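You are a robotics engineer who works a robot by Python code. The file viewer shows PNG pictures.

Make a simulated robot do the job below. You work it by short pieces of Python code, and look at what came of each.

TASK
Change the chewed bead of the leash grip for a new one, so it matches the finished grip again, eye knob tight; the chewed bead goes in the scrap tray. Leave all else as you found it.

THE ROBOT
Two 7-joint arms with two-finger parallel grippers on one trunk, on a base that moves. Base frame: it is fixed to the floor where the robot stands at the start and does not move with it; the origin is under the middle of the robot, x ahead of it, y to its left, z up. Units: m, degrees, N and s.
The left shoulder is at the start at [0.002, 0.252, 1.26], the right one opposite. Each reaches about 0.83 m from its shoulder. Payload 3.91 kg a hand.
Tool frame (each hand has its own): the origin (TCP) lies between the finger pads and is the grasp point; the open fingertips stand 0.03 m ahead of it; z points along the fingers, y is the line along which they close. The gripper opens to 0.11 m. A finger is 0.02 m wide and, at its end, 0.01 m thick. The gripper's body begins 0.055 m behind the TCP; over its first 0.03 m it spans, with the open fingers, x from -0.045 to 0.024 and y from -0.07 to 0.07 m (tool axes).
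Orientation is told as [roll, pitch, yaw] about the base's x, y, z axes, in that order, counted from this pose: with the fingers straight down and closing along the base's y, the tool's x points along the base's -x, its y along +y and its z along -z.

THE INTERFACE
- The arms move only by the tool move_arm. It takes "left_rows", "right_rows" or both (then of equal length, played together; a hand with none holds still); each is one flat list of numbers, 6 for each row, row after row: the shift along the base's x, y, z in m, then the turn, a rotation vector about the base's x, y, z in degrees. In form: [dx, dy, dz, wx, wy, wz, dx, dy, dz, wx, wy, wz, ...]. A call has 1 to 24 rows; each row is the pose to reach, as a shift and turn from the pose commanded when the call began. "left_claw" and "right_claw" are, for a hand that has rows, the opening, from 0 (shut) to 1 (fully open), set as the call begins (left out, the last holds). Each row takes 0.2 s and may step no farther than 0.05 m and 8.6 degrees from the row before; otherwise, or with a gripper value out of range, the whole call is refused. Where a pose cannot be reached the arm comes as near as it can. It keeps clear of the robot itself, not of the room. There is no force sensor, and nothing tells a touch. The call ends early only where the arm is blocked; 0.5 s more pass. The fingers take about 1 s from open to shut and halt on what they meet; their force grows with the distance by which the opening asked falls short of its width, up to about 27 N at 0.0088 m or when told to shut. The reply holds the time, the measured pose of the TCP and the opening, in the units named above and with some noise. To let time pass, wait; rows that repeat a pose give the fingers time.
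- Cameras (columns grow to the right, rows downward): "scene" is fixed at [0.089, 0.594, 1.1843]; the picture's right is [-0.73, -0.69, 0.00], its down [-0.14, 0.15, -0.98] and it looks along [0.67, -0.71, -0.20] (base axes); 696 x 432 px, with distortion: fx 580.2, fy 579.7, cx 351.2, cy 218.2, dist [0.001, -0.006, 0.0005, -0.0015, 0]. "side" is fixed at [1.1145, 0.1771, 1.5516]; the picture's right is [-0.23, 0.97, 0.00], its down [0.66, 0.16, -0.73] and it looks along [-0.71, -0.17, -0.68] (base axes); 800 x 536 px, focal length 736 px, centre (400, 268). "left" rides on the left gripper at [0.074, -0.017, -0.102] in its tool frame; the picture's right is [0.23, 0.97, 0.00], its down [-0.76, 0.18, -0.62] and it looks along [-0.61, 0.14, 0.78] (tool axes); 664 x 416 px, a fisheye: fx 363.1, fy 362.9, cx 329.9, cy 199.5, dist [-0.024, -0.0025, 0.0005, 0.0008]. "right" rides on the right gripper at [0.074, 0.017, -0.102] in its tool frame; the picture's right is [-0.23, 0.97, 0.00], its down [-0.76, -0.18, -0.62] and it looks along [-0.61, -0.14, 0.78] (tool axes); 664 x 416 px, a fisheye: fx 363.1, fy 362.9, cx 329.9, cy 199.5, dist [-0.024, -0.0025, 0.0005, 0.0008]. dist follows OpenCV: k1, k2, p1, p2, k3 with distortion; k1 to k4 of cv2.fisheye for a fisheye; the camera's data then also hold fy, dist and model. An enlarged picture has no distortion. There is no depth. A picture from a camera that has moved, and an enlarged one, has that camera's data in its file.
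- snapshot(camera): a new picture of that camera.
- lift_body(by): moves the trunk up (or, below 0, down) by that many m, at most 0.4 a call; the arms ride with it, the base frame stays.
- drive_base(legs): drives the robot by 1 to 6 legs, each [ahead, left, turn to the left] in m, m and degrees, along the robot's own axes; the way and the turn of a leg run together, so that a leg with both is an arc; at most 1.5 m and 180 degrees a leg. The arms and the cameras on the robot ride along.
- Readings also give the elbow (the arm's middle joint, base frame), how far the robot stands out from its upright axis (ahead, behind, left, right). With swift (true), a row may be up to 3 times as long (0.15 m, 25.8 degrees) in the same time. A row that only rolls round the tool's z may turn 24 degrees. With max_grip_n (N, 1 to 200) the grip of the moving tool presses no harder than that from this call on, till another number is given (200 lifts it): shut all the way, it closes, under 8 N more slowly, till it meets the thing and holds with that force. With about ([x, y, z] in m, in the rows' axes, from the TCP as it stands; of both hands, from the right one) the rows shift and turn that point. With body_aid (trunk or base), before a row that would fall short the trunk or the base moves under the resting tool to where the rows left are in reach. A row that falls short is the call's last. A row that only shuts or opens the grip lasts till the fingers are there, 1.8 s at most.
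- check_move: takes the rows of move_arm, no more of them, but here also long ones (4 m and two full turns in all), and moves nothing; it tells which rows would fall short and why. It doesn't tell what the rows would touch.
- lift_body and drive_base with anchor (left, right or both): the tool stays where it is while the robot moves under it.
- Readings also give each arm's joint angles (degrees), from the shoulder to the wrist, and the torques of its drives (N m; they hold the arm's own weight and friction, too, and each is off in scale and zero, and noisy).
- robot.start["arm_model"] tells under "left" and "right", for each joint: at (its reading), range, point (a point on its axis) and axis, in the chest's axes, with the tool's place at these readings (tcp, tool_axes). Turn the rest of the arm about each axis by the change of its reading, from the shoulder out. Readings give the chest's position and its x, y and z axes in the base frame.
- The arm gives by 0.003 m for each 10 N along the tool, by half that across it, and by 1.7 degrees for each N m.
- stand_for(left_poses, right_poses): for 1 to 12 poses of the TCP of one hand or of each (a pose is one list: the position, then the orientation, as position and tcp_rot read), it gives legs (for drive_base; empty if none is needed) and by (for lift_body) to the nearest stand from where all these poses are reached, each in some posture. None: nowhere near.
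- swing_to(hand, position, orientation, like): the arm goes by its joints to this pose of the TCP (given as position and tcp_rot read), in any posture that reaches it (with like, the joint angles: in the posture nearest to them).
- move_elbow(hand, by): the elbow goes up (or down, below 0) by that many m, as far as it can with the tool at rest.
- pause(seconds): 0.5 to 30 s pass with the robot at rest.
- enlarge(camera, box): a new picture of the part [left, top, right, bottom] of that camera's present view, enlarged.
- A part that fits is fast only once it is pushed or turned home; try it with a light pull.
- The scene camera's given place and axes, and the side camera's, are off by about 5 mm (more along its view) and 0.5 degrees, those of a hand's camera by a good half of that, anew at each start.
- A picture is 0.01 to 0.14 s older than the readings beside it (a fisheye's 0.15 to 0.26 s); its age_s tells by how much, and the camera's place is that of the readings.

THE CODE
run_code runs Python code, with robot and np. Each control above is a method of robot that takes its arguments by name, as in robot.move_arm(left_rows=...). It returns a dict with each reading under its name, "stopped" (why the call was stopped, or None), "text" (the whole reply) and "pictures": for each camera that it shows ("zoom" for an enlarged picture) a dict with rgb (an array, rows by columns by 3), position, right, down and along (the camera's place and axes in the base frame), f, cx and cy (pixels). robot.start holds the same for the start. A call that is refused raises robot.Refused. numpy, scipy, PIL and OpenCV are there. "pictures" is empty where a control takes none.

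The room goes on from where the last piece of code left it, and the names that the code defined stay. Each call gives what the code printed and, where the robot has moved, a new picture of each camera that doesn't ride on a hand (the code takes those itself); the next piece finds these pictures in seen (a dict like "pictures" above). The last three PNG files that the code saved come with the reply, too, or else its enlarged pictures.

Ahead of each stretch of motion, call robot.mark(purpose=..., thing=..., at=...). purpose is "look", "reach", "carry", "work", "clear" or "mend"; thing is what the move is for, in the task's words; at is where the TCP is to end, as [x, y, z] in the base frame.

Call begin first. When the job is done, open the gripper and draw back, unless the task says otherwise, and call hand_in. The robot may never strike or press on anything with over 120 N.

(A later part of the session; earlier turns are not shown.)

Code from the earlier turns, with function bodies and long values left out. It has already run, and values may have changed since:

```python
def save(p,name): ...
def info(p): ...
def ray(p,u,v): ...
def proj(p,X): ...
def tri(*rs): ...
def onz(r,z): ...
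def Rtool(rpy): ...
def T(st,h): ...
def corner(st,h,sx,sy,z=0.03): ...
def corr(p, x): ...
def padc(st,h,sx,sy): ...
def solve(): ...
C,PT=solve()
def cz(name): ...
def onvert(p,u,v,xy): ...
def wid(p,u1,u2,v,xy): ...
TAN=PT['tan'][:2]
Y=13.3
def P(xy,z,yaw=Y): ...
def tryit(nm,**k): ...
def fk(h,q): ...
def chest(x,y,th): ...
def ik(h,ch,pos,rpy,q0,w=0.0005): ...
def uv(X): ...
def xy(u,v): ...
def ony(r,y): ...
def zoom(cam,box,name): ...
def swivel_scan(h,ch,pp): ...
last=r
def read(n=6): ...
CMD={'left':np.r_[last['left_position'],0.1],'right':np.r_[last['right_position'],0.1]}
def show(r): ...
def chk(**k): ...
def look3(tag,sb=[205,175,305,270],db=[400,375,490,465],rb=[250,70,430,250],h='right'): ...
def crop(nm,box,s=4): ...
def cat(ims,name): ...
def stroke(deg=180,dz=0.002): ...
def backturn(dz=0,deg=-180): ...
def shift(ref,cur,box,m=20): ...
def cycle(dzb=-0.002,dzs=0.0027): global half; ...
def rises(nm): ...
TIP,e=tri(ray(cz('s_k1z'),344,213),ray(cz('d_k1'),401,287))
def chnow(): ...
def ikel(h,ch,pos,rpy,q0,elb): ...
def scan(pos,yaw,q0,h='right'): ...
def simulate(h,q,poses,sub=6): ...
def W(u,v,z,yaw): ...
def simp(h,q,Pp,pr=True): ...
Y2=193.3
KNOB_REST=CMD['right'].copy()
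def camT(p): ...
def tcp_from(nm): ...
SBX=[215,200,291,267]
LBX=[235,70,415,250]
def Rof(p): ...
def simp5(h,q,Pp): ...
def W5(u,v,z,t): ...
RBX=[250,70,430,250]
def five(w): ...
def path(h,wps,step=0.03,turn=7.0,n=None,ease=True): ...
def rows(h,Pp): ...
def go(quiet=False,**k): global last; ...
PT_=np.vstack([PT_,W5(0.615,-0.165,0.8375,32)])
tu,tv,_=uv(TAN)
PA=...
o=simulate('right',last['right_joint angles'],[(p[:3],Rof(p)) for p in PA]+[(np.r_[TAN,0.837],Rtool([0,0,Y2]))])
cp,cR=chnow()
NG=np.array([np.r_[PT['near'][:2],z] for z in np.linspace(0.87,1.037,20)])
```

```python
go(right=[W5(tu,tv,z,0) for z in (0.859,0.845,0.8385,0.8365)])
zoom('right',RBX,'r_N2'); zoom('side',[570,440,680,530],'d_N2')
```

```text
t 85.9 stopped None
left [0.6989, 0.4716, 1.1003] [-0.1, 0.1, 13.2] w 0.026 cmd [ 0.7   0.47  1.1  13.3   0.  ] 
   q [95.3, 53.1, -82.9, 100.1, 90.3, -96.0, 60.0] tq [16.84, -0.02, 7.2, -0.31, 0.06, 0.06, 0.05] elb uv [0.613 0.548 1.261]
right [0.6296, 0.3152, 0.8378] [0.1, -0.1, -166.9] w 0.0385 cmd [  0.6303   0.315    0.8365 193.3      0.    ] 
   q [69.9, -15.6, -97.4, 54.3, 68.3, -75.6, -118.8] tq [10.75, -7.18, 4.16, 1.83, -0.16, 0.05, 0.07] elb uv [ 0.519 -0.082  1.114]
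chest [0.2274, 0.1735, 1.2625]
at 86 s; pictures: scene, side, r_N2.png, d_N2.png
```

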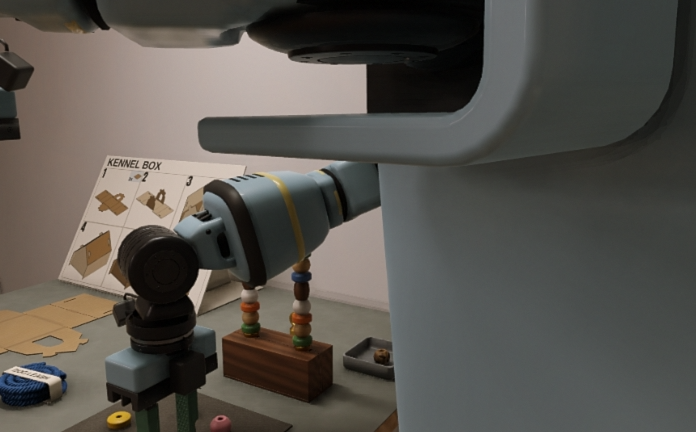

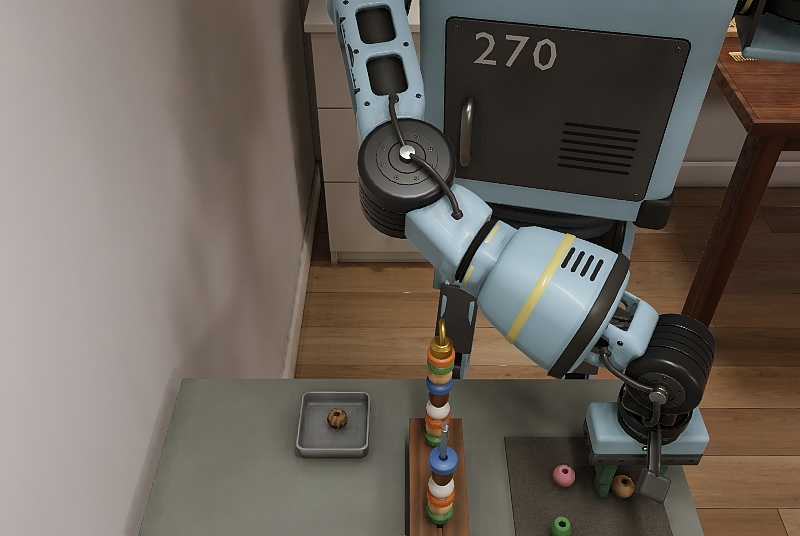

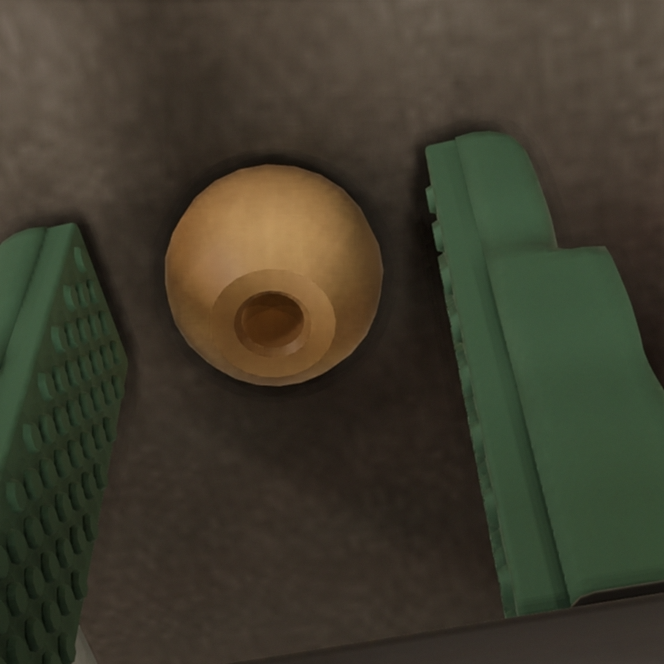

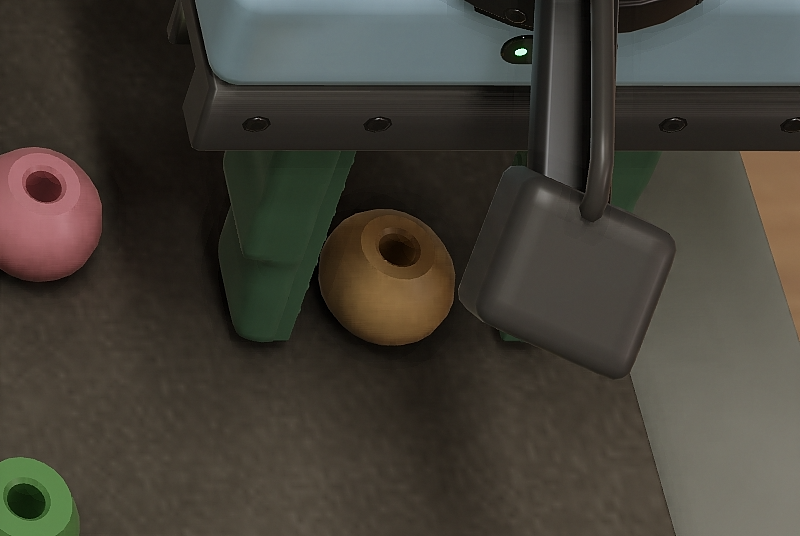

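```python
robot.mark(purpose='carry',thing='new tan bead onto the rod',at=[0.7371,0.1252,1.003])
go(right=[CMD['right'].copy()],right_claw=0.0,max_grip_n=22,quiet=True); print(last['right_gripper_width'])
zoom('right',RBX,'r_N3')
ru,rv,_=uv(TIP)
PB=path('right',[W5(tu+0.001,tv-0.001,0.88,0),W5(tu+0.006,tv-0.012,0.95,0),W5(0.72,0.085,1.035,0),W5(0.741,0.0,1.072,0),W5(ru,rv+0.004,1.068,0)],step=0.033)
PB=np.vstack([PB,W5(ru,rv,1.061,0),W5(ru,rv,1.058,0)])
print(np.array([uv(p[:3]) for p in PB]).round(3))
if 0.021<last['right_gripper_width']<0.026:
    go(right=PB)
    SB2=[215,185,291,252]
    zoom('scene',SB2,'s_N4'); zoom('side',[400,380,490,470],'d_N4'); zoom('right',RBX,'r_N4')
```

```text
0.0236
[[ 0.686  0.161  0.856]
 [ 0.687  0.161  0.879]
 [ 0.688  0.158  0.907]
 [ 0.69   0.153  0.937]
 [ 0.695  0.144  0.965]
 [ 0.703  0.127  0.994]
 [ 0.713  0.104  1.019]
 [ 0.722  0.08   1.039]
 [ 0.73   0.053  1.056]
 [ 0.736  0.025  1.068]
 [ 0.741 -0.001  1.072]
 [ 0.744 -0.024  1.071]
 [ 0.746 -0.044  1.068]
 [ 0.746 -0.048  1.061]
 [ 0.746 -0.048  1.058]]
t 90.3 stopped None
left [0.699, 0.4717, 1.1003] [-0.1, 0.1, 13.2] w 0.026 cmd [ 0.7   0.47  1.1  13.3   0.  ] 
   q [95.3, 53.1, -82.9, 100.0, 90.3, -95.9, 60.0] tq [16.51, -0.61, 7.78, -0.31, 0.0, 0.01, 0.04] elb uv [0.613 0.548 1.261]
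right [0.7362, 0.1244, 1.0574] [0.1, -0.1, -166.9] w 0.0236 cmd [  0.7371   0.1251   1.058  193.3      0.    ] 
   q [89.5, 15.2, -81.4, 79.9, 81.9, -95.3, -129.4] tq [13.68, -0.06, 5.8, 1.62, -0.19, 0.03, 0.06] elb uv [ 0.528 -0.266  1.226]
chest [0.2273, 0.1734, 1.2627]
at 90 s; pictures: scene, side, s_N4.png, d_N4.png, r_N4.png
```

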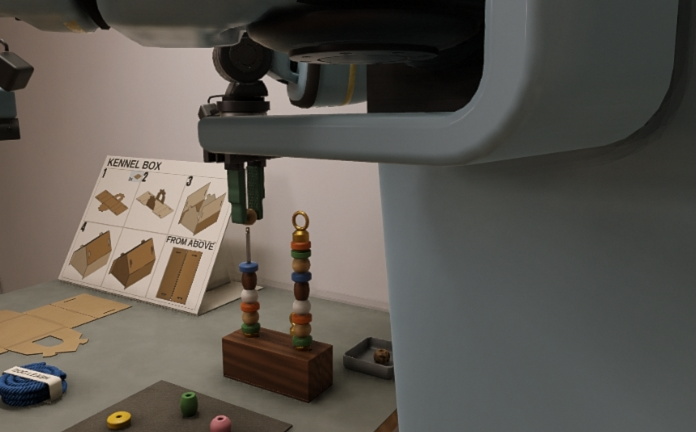

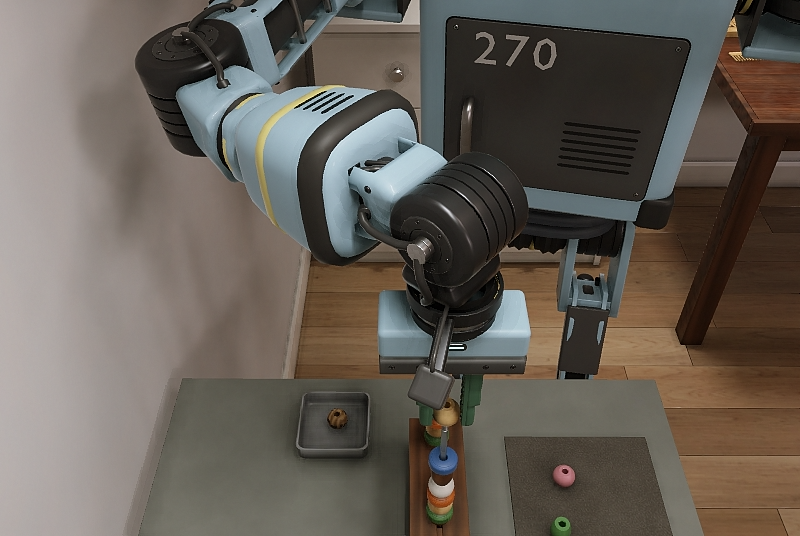

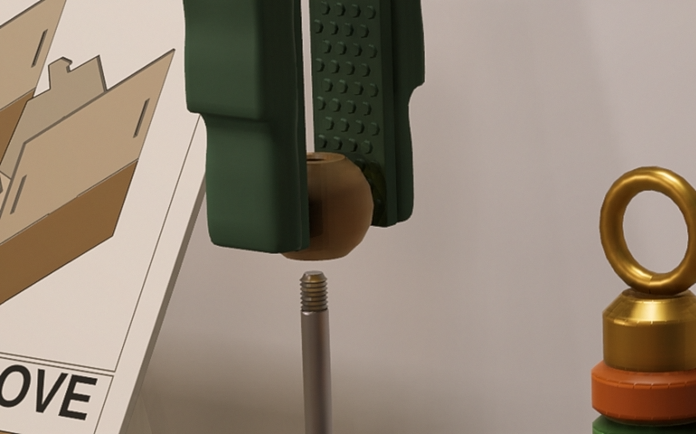

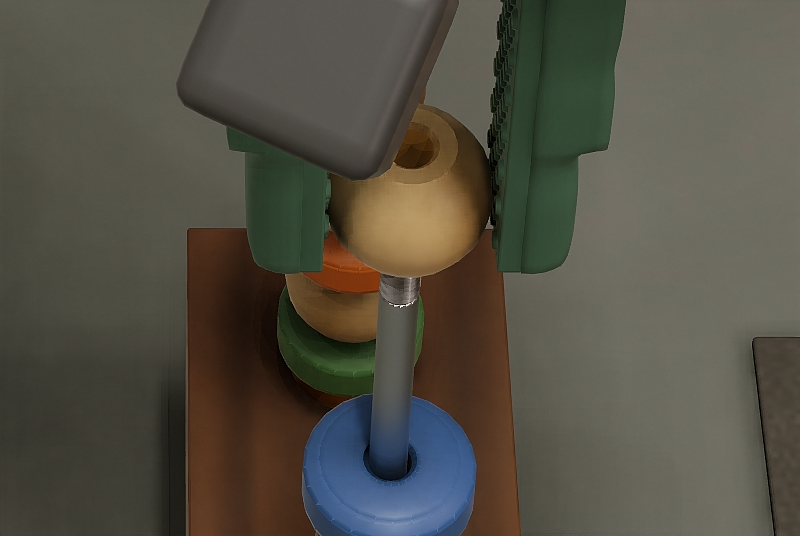

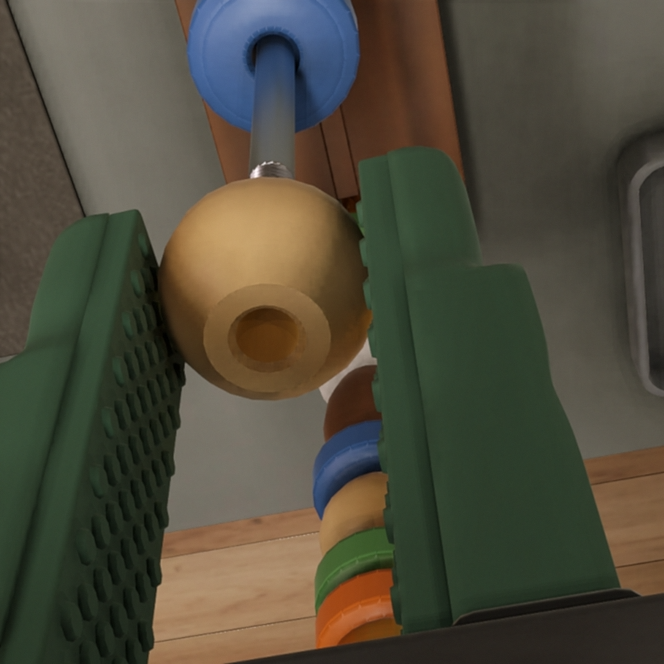

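```python
B,e=tri(ray(cz('s_N4'),316.5,206),ray(cz('d_N4'),410,191)); print('ball',uv(B),e)
Hh,e=tri(ray(cz('s_N4'),318,157),ray(cz('d_N4'),413,148)); print('hole top',uv(Hh),e)
Tp,e=tri(ray(cz('s_C3'),313.5,177),ray(cz('d_C3'),401,201)); print('tip',uv(Tp),e, uv(TIP))
print('tip now',proj(cz('s_N4'),Tp))
Bl,e=tri(ray(cz('s_C3'),321,410),ray(cz('d_C3'),389.5,402)); print('rod at blue',uv(Bl),e)
cat([crop('s_N4',(260,140,400,330),4),crop('d_N4',(320,90,500,320),3)],'cmp.png')
```

```text
ball [ 0.7445 -0.0473  1.0332] [0.0003632948474765643, 0.0003632948474767262]
hole top [ 0.7442 -0.0475  1.0436] [0.0007469095083160318, 0.0007469095083160594]
tip [ 0.7462 -0.0479  1.0182] [8.301173042140246e-05, 8.301173042128812e-05] [ 0.7461 -0.0478  1.0187]
tip now [313.0446 274.2437]
rod at blue [ 0.7466 -0.0479  0.9663] [0.0002828329232842826, 0.00028283292328426177]
at 90 s; pictures: cmp.png
```

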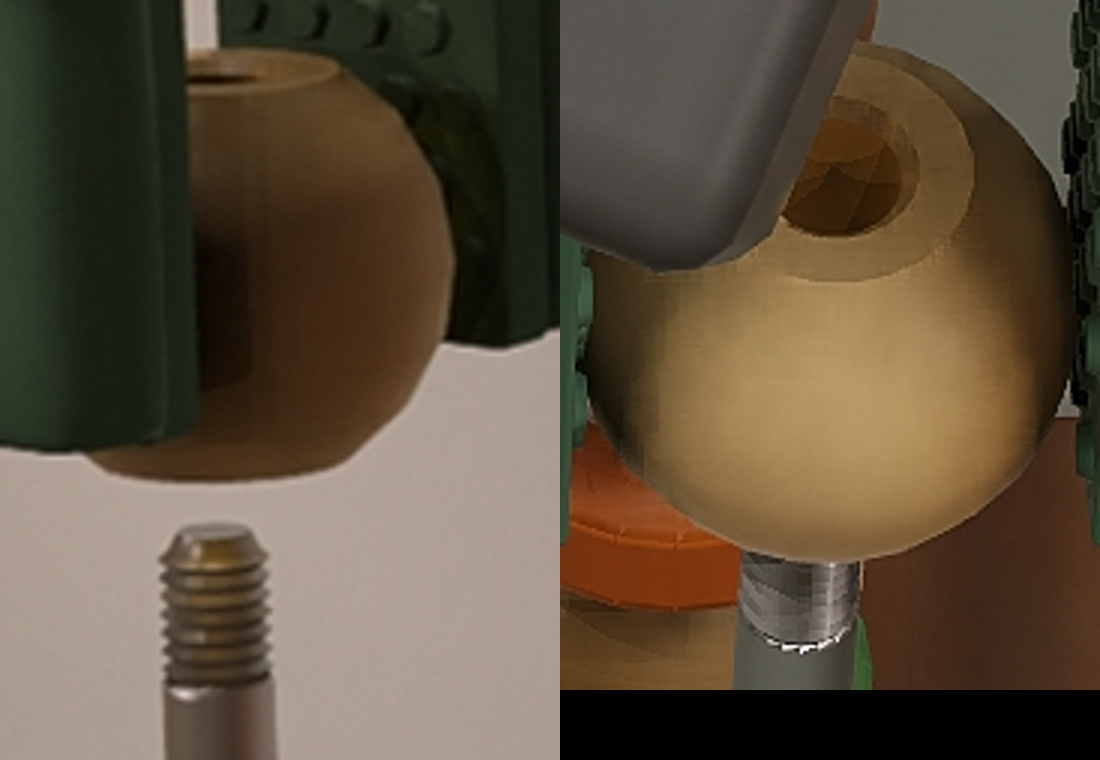

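```python
bu,bv=ru+0.0012,rv-0.0005
go(right=[W5(bu,bv,z,0) for z in (1.0565,1.053,1.049,1.044)])
zoom('scene',SB2,'s_N5'); zoom('right',RBX,'r_N5')
```

```text
t 91.6 stopped None
left [0.6989, 0.4716, 1.1007] [-0.1, 0.1, 13.2] w 0.026 cmd [ 0.7   0.47  1.1  13.3   0.  ] 
   q [95.5, 53.1, -82.8, 100.2, 90.3, -96.0, 60.1] tq [16.02, -0.69, 7.26, -0.35, 0.03, 0.07, 0.02] elb uv [0.613 0.548 1.261]
right [0.7376, 0.125, 1.0457] [0.1, -0.1, -166.9] w 0.0236 cmd [  0.7383   0.1249   1.044  193.3      0.    ] 
   q [89.4, 15.2, -83.1, 79.3, 81.9, -93.4, -129.7] tq [13.65, -0.08, 5.83, 1.29, -0.09, 0.02, -0.03] elb uv [ 0.526 -0.267  1.218]
chest [0.2281, 0.1716, 1.2624]
at 92 s; pictures: scene, side, s_N5.png, r_N5.png
```

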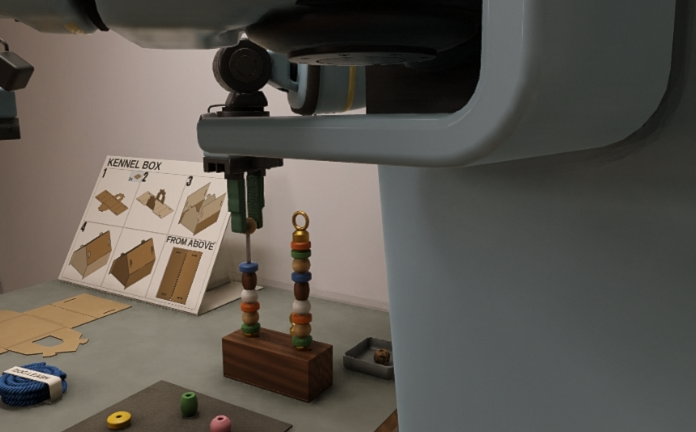

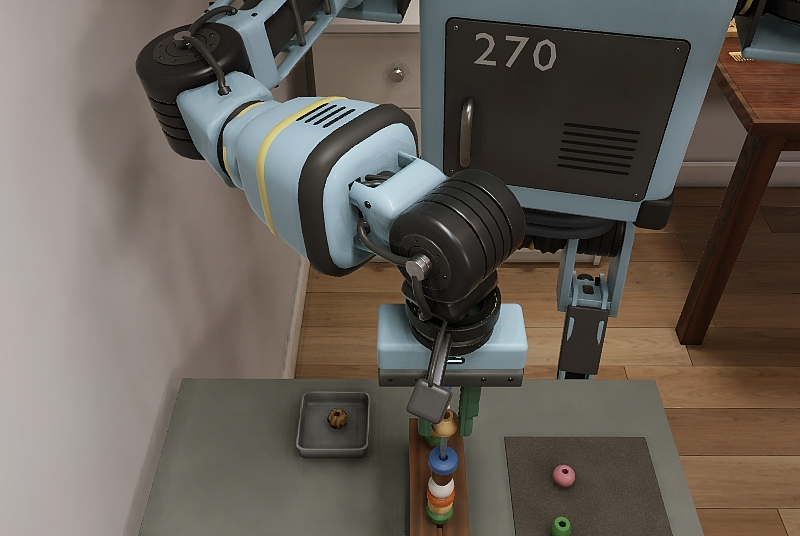

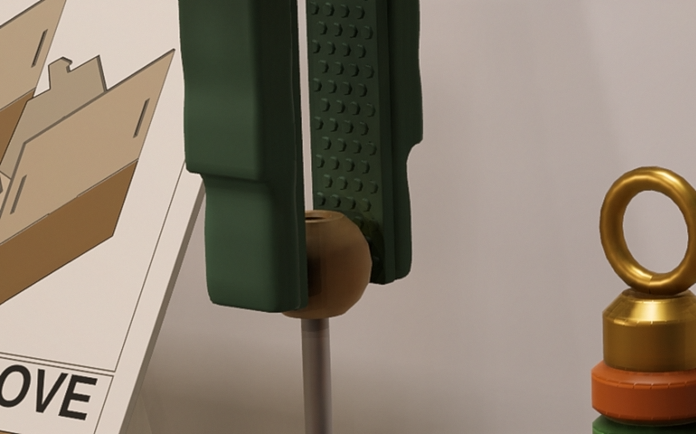

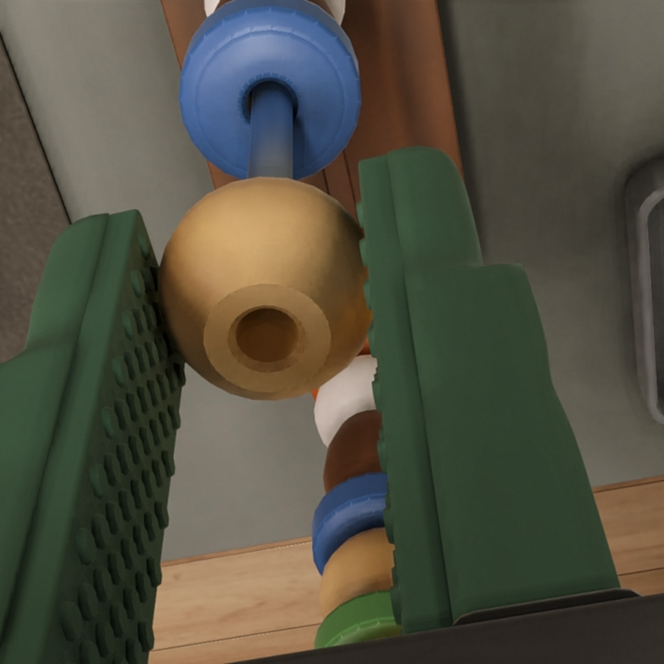

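```python
go(right=[W5(bu,bv,z,0) for z in (1.035,1.023,1.012,1.005,1.002)])
zoom('scene',[215,210,291,277],'s_N6'); zoom('right',RBX,'r_N6')
```

```text
t 92.8 stopped None
left [0.6989, 0.4716, 1.1003] [-0.1, 0.1, 13.2] w 0.026 cmd [ 0.7   0.47  1.1  13.3   0.  ] 
   q [95.4, 53.1, -82.9, 100.2, 90.3, -96.0, 60.1] tq [16.19, -0.17, 7.69, -0.82, 0.03, 0.12, 0.0] elb uv [0.61  0.547 1.259]
right [0.7395, 0.1247, 1.0023] [0.0, 0.0, -166.8] w 0.0236 cmd [  0.7383   0.1249   1.002  193.3      0.    ] 
   q [85.7, 14.7, -84.8, 77.8, 78.9, -90.0, -130.5] tq [13.74, -1.36, 5.88, 1.64, -0.21, 0.1, 0.04] elb uv [ 0.522 -0.261  1.198]
chest [0.2281, 0.1716, 1.2624]
at 93 s; pictures: scene, side, s_N6.png, r_N6.png
```

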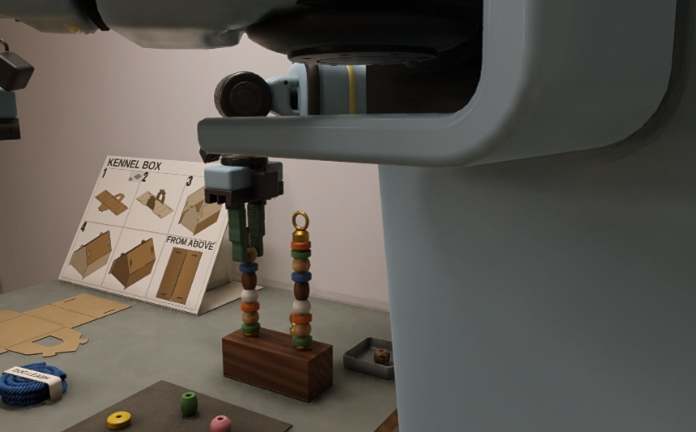

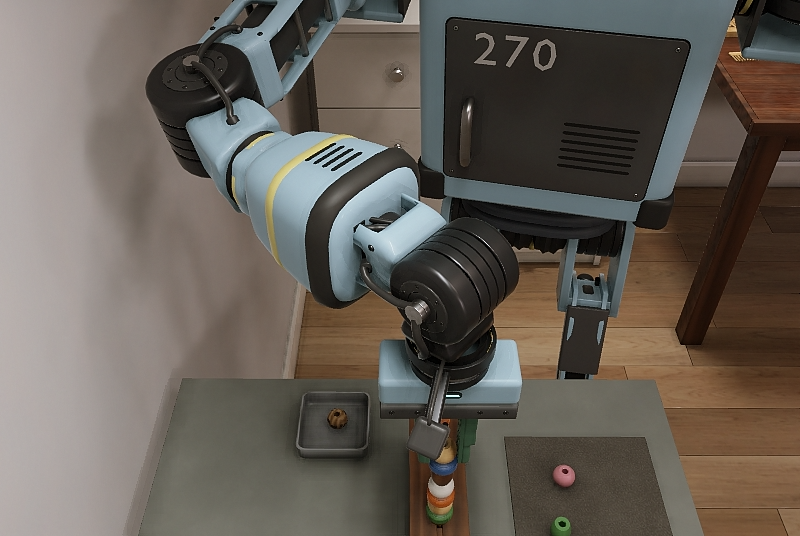

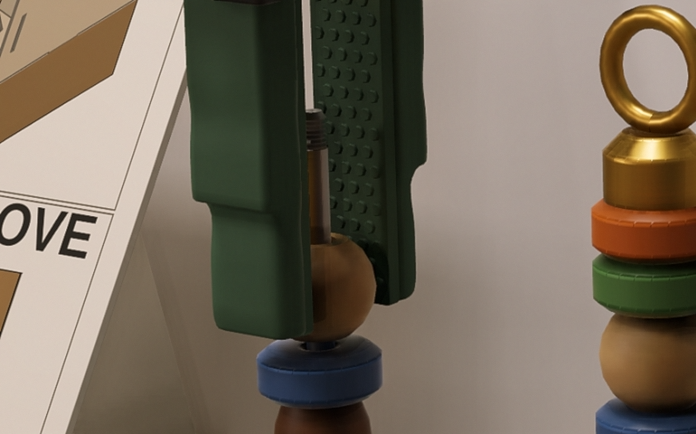

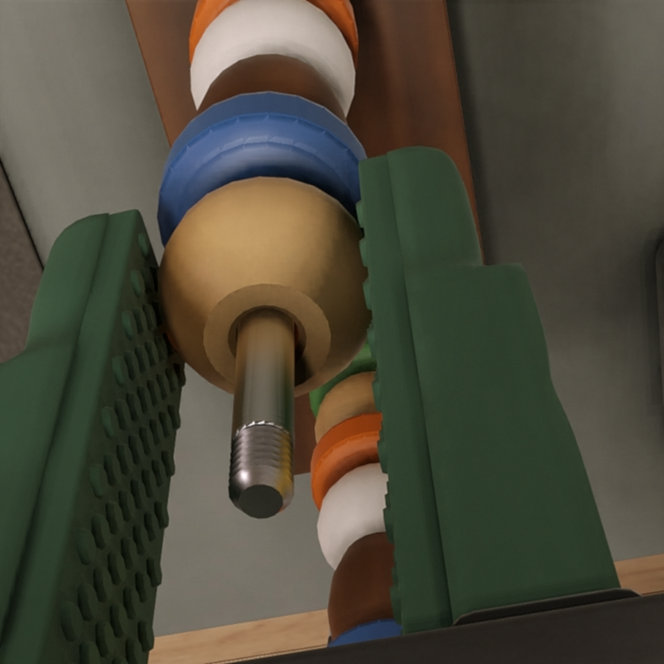

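```python
robot.mark(purpose='clear',thing='new tan bead',at=[0.738,0.125,1.06])
c=CMD['right'].copy()
go(right=[c.copy()]+[c+[0,0,z,0,0] for z in (0.015,0.038,0.056)],right_claw=0.34,quiet=True)
ku,kv,_=uv(KNOB_REST[:3])
PR=path('right',[W5(0.775,-0.11,1.055,0),W5(0.788,-0.168,0.98,0),W5(ku,kv,0.905,0),W5(ku,kv,0.865,0)],step=0.03)
PR=np.vstack([PR,W5(ku,kv,0.851,0),W5(ku,kv,0.846,0)])
PL=path('left',[[0.725,0.25,1.088,Y],[0.737,0.135,1.068,Y]],n=len(PR)-2)
PL=np.vstack([PL,five([0.7371,0.1258,1.060,Y]),five([0.7371,0.1255,1.056,Y])])
print(np.c_[[uv(p[:3]) for p in PL],[uv(p[:3]) for p in PR]].round(3))
robot.mark(purpose='carry',thing='green and orange beads back onto the rod (right hand reaches for the eye knob)',at=[0.7371,0.1255,1.021])
go(left=PL,right=PR)
zoom('scene',SB2,'s_D1'); zoom('side',[400,380,490,470],'d_D1'); zoom('left',LBX,'l_D1')
```

```text
[[ 0.787  0.275  1.1    0.757 -0.067  1.058]
 [ 0.784  0.248  1.099  0.767 -0.088  1.057]
 [ 0.78   0.216  1.098  0.775 -0.11   1.055]
 [ 0.776  0.182  1.096  0.782 -0.13   1.043]
 [ 0.772  0.146  1.094  0.787 -0.149  1.015]
 [ 0.767  0.11   1.091  0.788 -0.166  0.984]
 [ 0.763  0.074  1.088  0.784 -0.181  0.958]
 [ 0.758  0.04   1.083  0.78  -0.194  0.931]
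 [ 0.755  0.009  1.078  0.778 -0.2    0.906]
 [ 0.751 -0.017  1.073  0.778 -0.2    0.884]
 [ 0.748 -0.038  1.068  0.778 -0.2    0.865]
 [ 0.746 -0.047  1.06   0.778 -0.2    0.851]
 [ 0.746 -0.047  1.056  0.778 -0.2    0.846]]
t 97.4 stopped None
left [0.737, 0.125, 1.0562] [-0.1, 0.1, 13.2] w 0.026 cmd [ 0.7371  0.1255  1.056  13.3     0.    ] 
   q [93.6, -0.9, -87.4, 63.8, 86.1, -90.9, 77.7] tq [20.08, -0.55, 6.2, 0.02, 0.03, 0.0, -0.05] elb uv [0.651 0.247 1.245]
right [0.8038, -0.0144, 0.8479] [0.0, 0.0, -166.6] w 0.0375 cmd [  0.8031  -0.0157   0.846  193.3      0.    ] 
   q [73.6, 18.9, -86.9, 52.0, 75.1, -73.1, -158.4] tq [13.76, 0.95, 4.16, 2.1, -0.1, 0.0, 0.1] elb uv [ 0.495 -0.278  1.134]
chest [0.2277, 0.1717, 1.2627]
at 97 s; pictures: scene, side, s_D1.png, d_D1.png, l_D1.png
```

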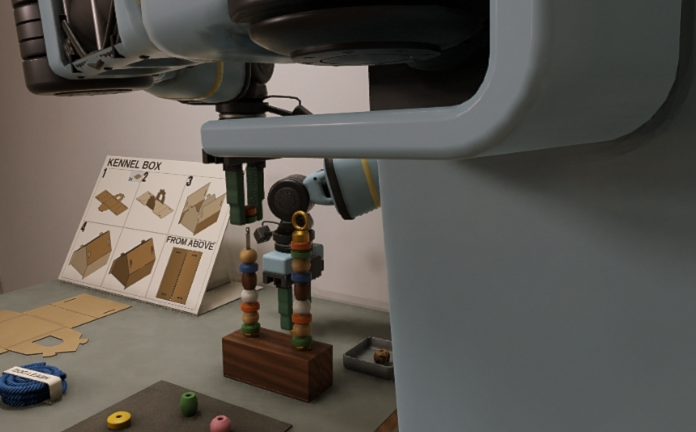

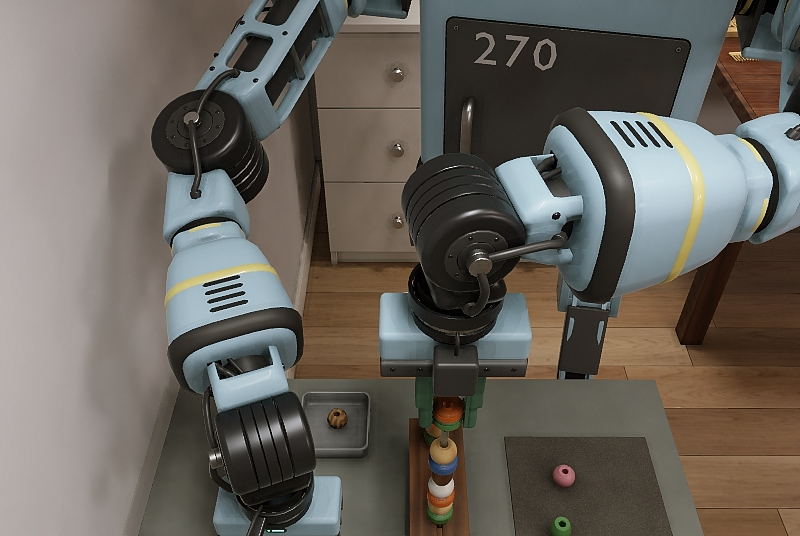

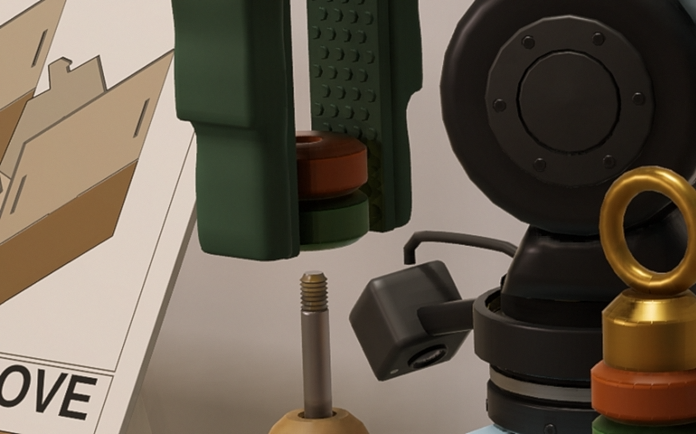

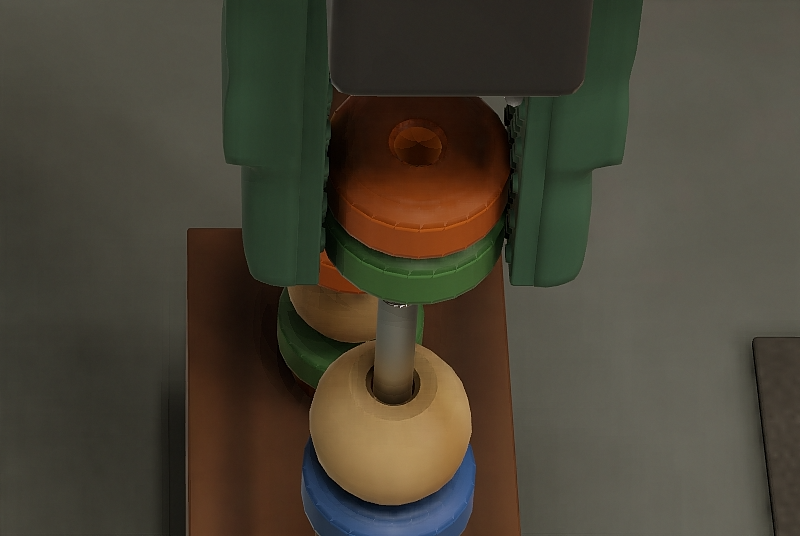

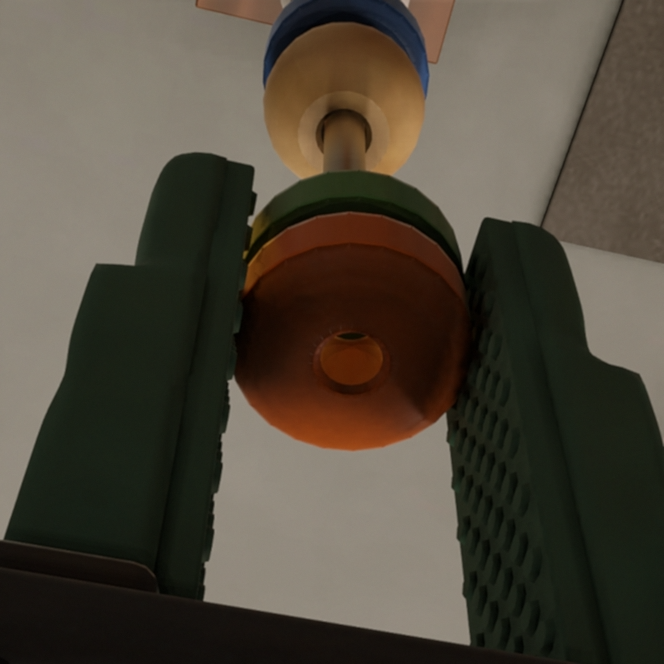

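```python
Hh,e=tri(ray(cz('s_D1'),306,138),ray(cz('d_D1'),417.5,141)); print('orange hole',uv(Hh),e)
Tp2=onvert(cz('s_D1'),313.5,274,Tp); print(uv(Tp2))
d=uv(Tp)-uv(Hh); print(d)
lu,lv,_=uv(CMD['left'][:3]); lu+=d[0]; lv+=d[1]
def WL(z): return np.r_[xy(lu,lv),z,Y,0]
if np.hypot(*d[:2])<0.003:
    go(left=[WL(z) for z in (1.0545,1.051,1.047,1.042)])
    zoom('scene',SB2,'s_D2'); zoom('left',LBX,'l_D2'); zoom('side',[400,380,490,470],'d_D2')
```

```text
orange hole [ 0.7464 -0.0469  1.0478] [0.0004027610547493925, 0.00040276105474949304]
[ 0.7461 -0.048   1.0182]
[-0.0002 -0.001  -0.0296]
t 98.6 stopped None
left [0.7368, 0.1261, 1.043] [-0.1, 0.1, 13.2] w 0.026 cmd [ 0.7371  0.1245  1.042  13.3     0.    ] 
   q [92.3, -1.0, -87.9, 63.8, 85.1, -89.9, 77.7] tq [20.17, -0.45, 6.55, 0.3, 0.01, 0.08, -0.03] elb uv [0.655 0.251 1.237]
right [0.8038, -0.0147, 0.848] [0.0, 0.0, -166.6] w 0.0375 cmd [  0.8031  -0.0157   0.846  193.3      0.    ] 
   q [73.6, 18.9, -86.9, 52.0, 75.1, -73.1, -158.4] tq [14.54, 0.59, 4.24, 1.69, -0.08, 0.0, 0.0] elb uv [ 0.495 -0.278  1.134]
chest [0.2278, 0.1716, 1.2627]
at 99 s; pictures: scene, side, s_D2.png, l_D2.png, d_D2.png
```

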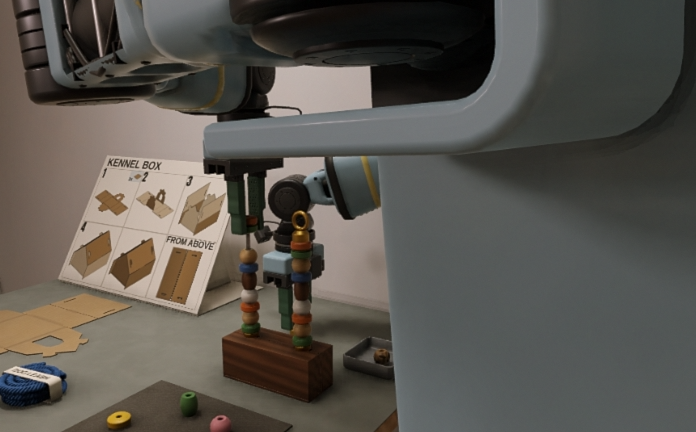

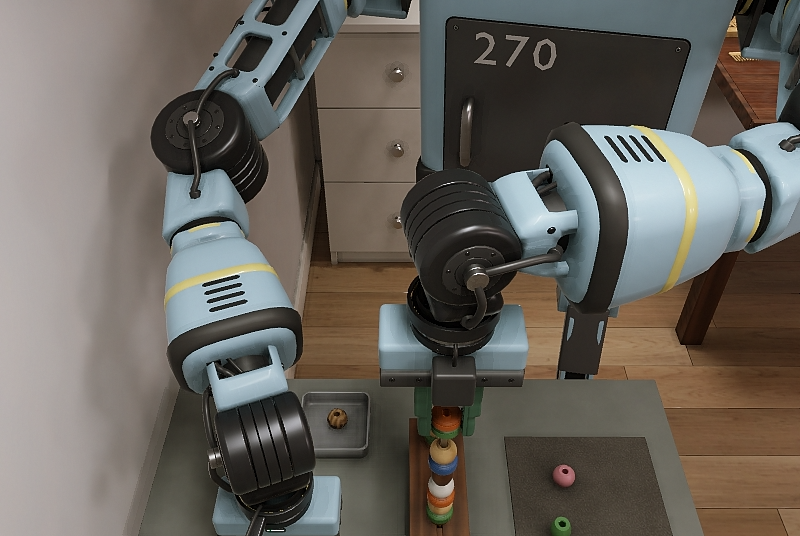

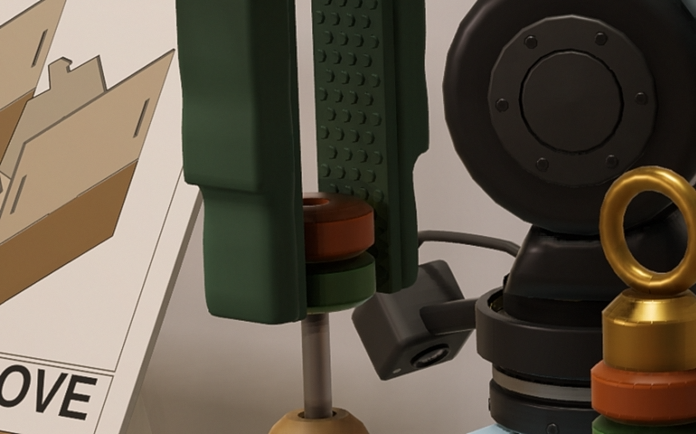

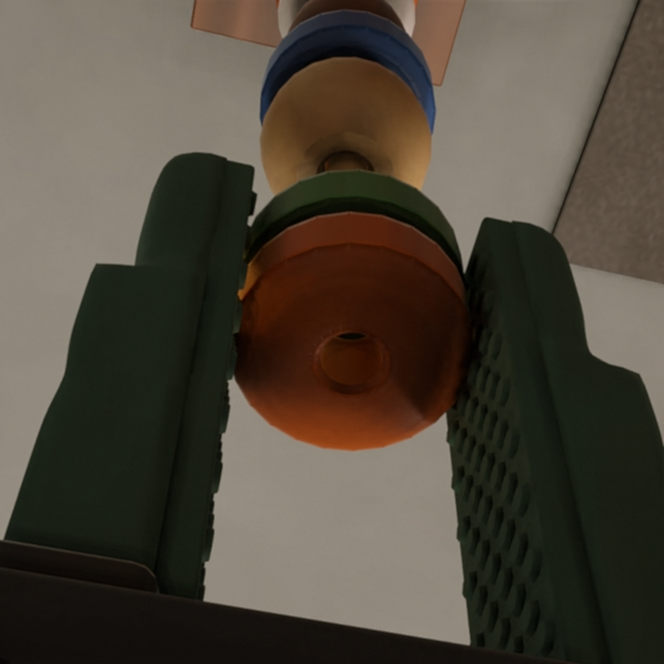

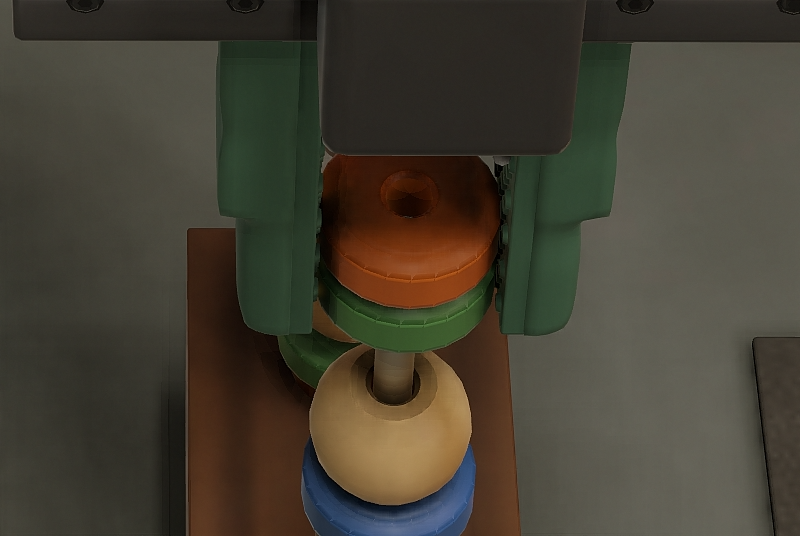

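```python
go(left=[WL(z) for z in (1.036,1.029,1.022,1.0185)])
zoom('scene',SBX,'s_D3'); zoom('left',LBX,'l_D3'); zoom('right',RBX,'r_K0')
```

```text
t 99.7 stopped None
left [0.7388, 0.1253, 1.0199] [-0.1, 0.1, 13.2] w 0.026 cmd [ 0.7371  0.1245  1.0185 13.3     0.    ] 
   q [90.2, -1.3, -88.7, 62.7, 83.6, -88.2, 77.1] tq [20.1, -1.21, 6.39, 0.54, -0.04, 0.14, 0.01] elb uv [0.65  0.244 1.225]
right [0.8038, -0.0147, 0.8479] [0.0, 0.0, -166.6] w 0.0375 cmd [  0.8031  -0.0157   0.846  193.3      0.    ] 
   q [73.6, 18.9, -86.9, 52.0, 75.1, -73.1, -158.4] tq [14.22, 0.61, 4.32, 1.76, -0.14, -0.05, -0.02] elb uv [ 0.495 -0.278  1.134]
chest [0.2278, 0.1716, 1.2627]
at 100 s; pictures: scene, side, s_D3.png, l_D3.png, r_K0.png
```

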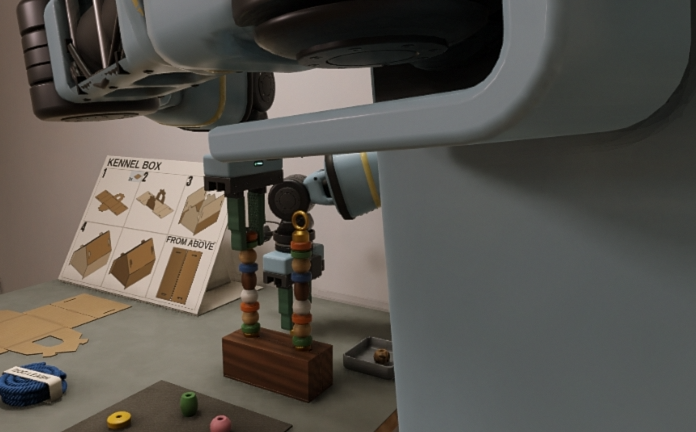

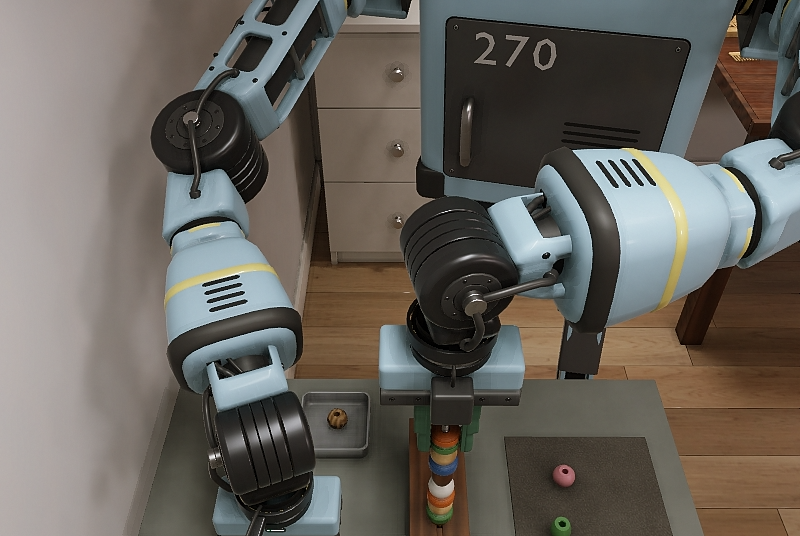

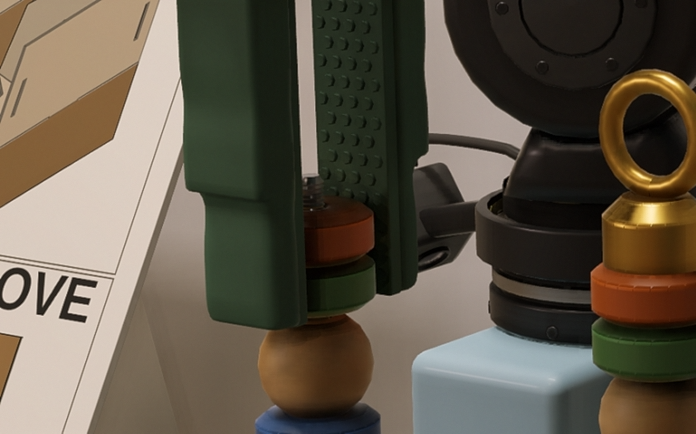

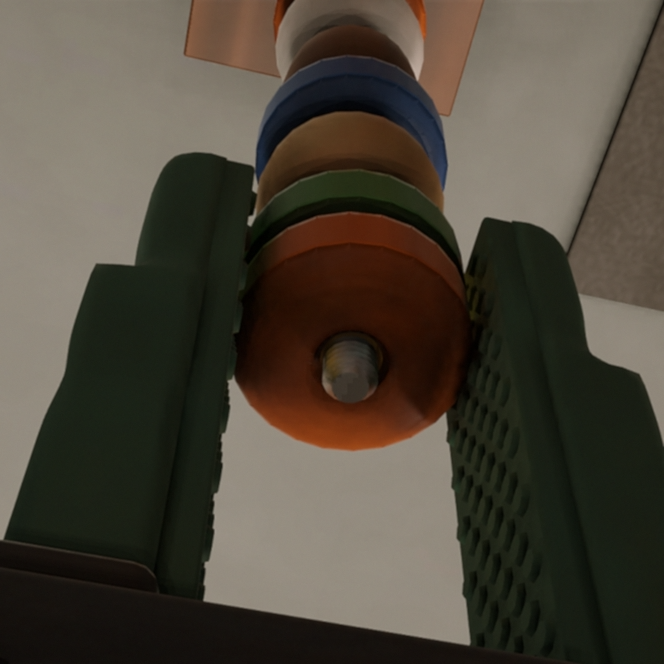

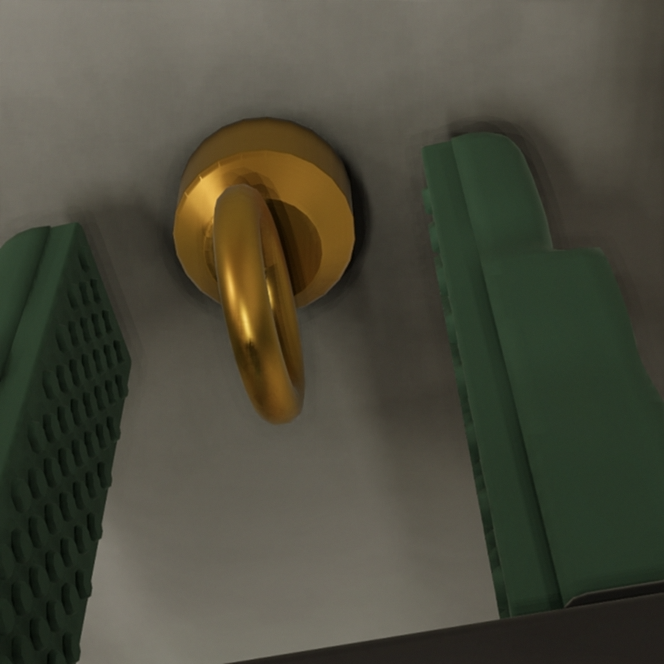

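```python
robot.mark(purpose='clear',thing='green and orange beads (right hand grips the eye knob)',at=[0.737,0.125,1.062])
c=CMD['left'].copy(); cr=CMD['right'].copy()
go(left=[c.copy()]+[c+[0,0,z,0,0] for z in (0.012,0.029,0.044)],right=[cr.copy()]*4,left_claw=0.38,right_claw=0.0,max_grip_n=200,quiet=True)
print(last['left_gripper_width'],last['right_gripper_width'])
zoom('right',RBX,'r_K1'); zoom('scene',SBX,'s_K1')
PR=path('right',[W5(ku,kv,0.90,0),W5(0.788,-0.168,0.985,0),W5(0.775,-0.115,1.062,0),W5(0.752,-0.06,1.082,0)],step=0.03)
PR=np.vstack([PR,W5(ru+0.001,rv,1.076,0),W5(ru+0.001,rv,1.0705,0)])
PL=path('left',[[0.725,0.22,1.08,Y],[0.68,0.40,1.11,Y]],n=len(PR))
print(np.c_[[uv(p[:3]) for p in PL],[uv(p[:3]) for p in PR]].round(3))
```

```text
0.0417 0.0043
[[ 0.748 -0.035  1.065  0.778 -0.2    0.864]
 [ 0.75  -0.018  1.068  0.778 -0.2    0.886]
 [ 0.752  0.001  1.072  0.778 -0.199  0.91 ]
 [ 0.754  0.022  1.075  0.781 -0.192  0.936]
 [ 0.756  0.044  1.079  0.785 -0.179  0.963]
 [ 0.757  0.068  1.083  0.788 -0.165  0.99 ]
 [ 0.758  0.091  1.088  0.787 -0.151  1.018]
 [ 0.759  0.116  1.092  0.782 -0.134  1.044]
 [ 0.759  0.139  1.095  0.775 -0.116  1.061]
 [ 0.758  0.162  1.099  0.768 -0.097  1.072]
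 [ 0.757  0.183  1.102  0.76  -0.077  1.079]
 [ 0.756  0.202  1.105  0.752 -0.06   1.082]
 [ 0.755  0.219  1.108  0.747 -0.048  1.076]
 [ 0.754  0.233  1.11   0.747 -0.048  1.07 ]]
at 101 s; pictures: scene, side, r_K1.png, s_K1.png
```

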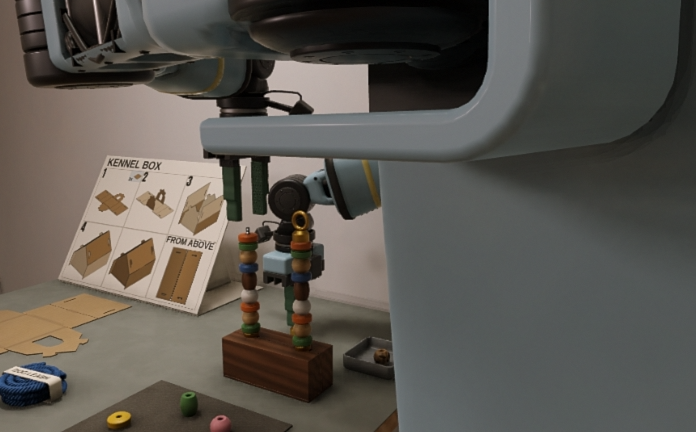

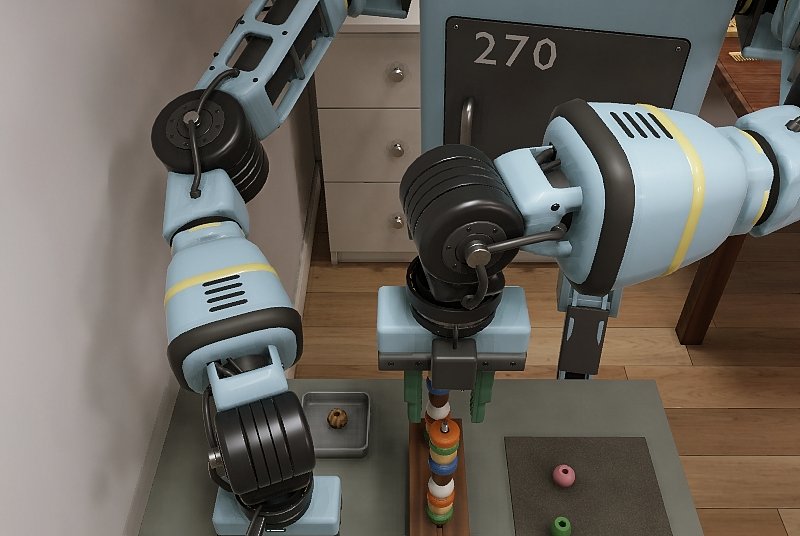

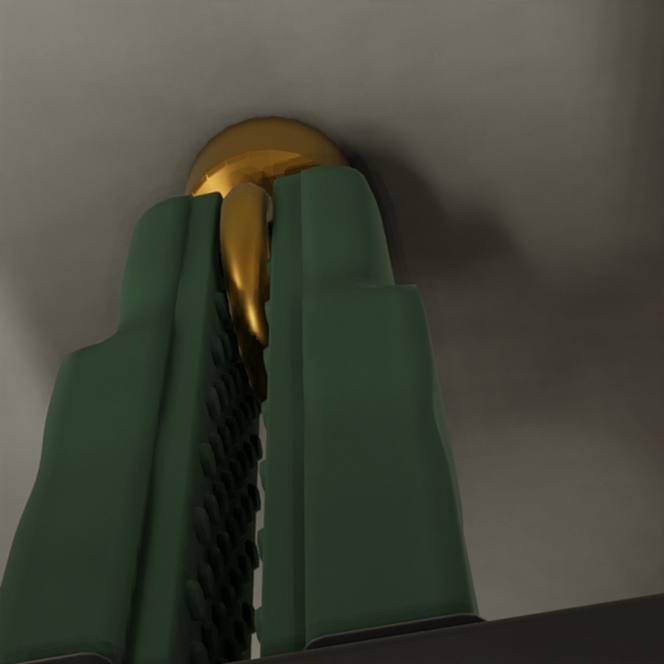

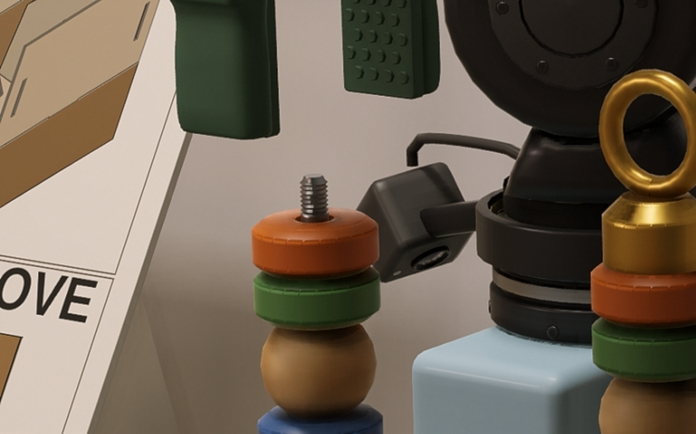

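```python
robot.mark(purpose='carry',thing='eye knob onto the rod',at=[0.738,0.125,1.06])
PR[-1][2]=1.071
go(left=PL,right=PR)
zoom('scene',SB2,'s_K2'); zoom('side',[400,380,490,470],'d_K2'); zoom('right',RBX,'r_K2')
```

```text
t 104.6 stopped None
left [0.6789, 0.4, 1.1101] [-0.1, 0.1, 13.1] w 0.0417 cmd [ 0.68  0.4   1.11 13.3   0.  ] 
   q [96.6, 46.6, -82.9, 105.4, 91.8, -96.7, 71.9] tq [16.91, -0.12, 7.5, 0.07, 0.08, 0.04, 0.12] elb uv [0.632 0.516 1.262]
right [0.7365, 0.1265, 1.0708] [0.0, 0.0, -166.6] w 0.0043 cmd [  0.738    0.1253   1.071  193.3      0.    ] 
   q [91.4, 14.8, -81.5, 79.2, 83.4, -96.0, -129.4] tq [13.66, 0.02, 5.89, 1.44, -0.12, 0.07, -0.04] elb uv [ 0.531 -0.261  1.232]
chest [0.2272, 0.1721, 1.2626]
at 105 s; pictures: scene, side, s_K2.png, d_K2.png, r_K2.png
```

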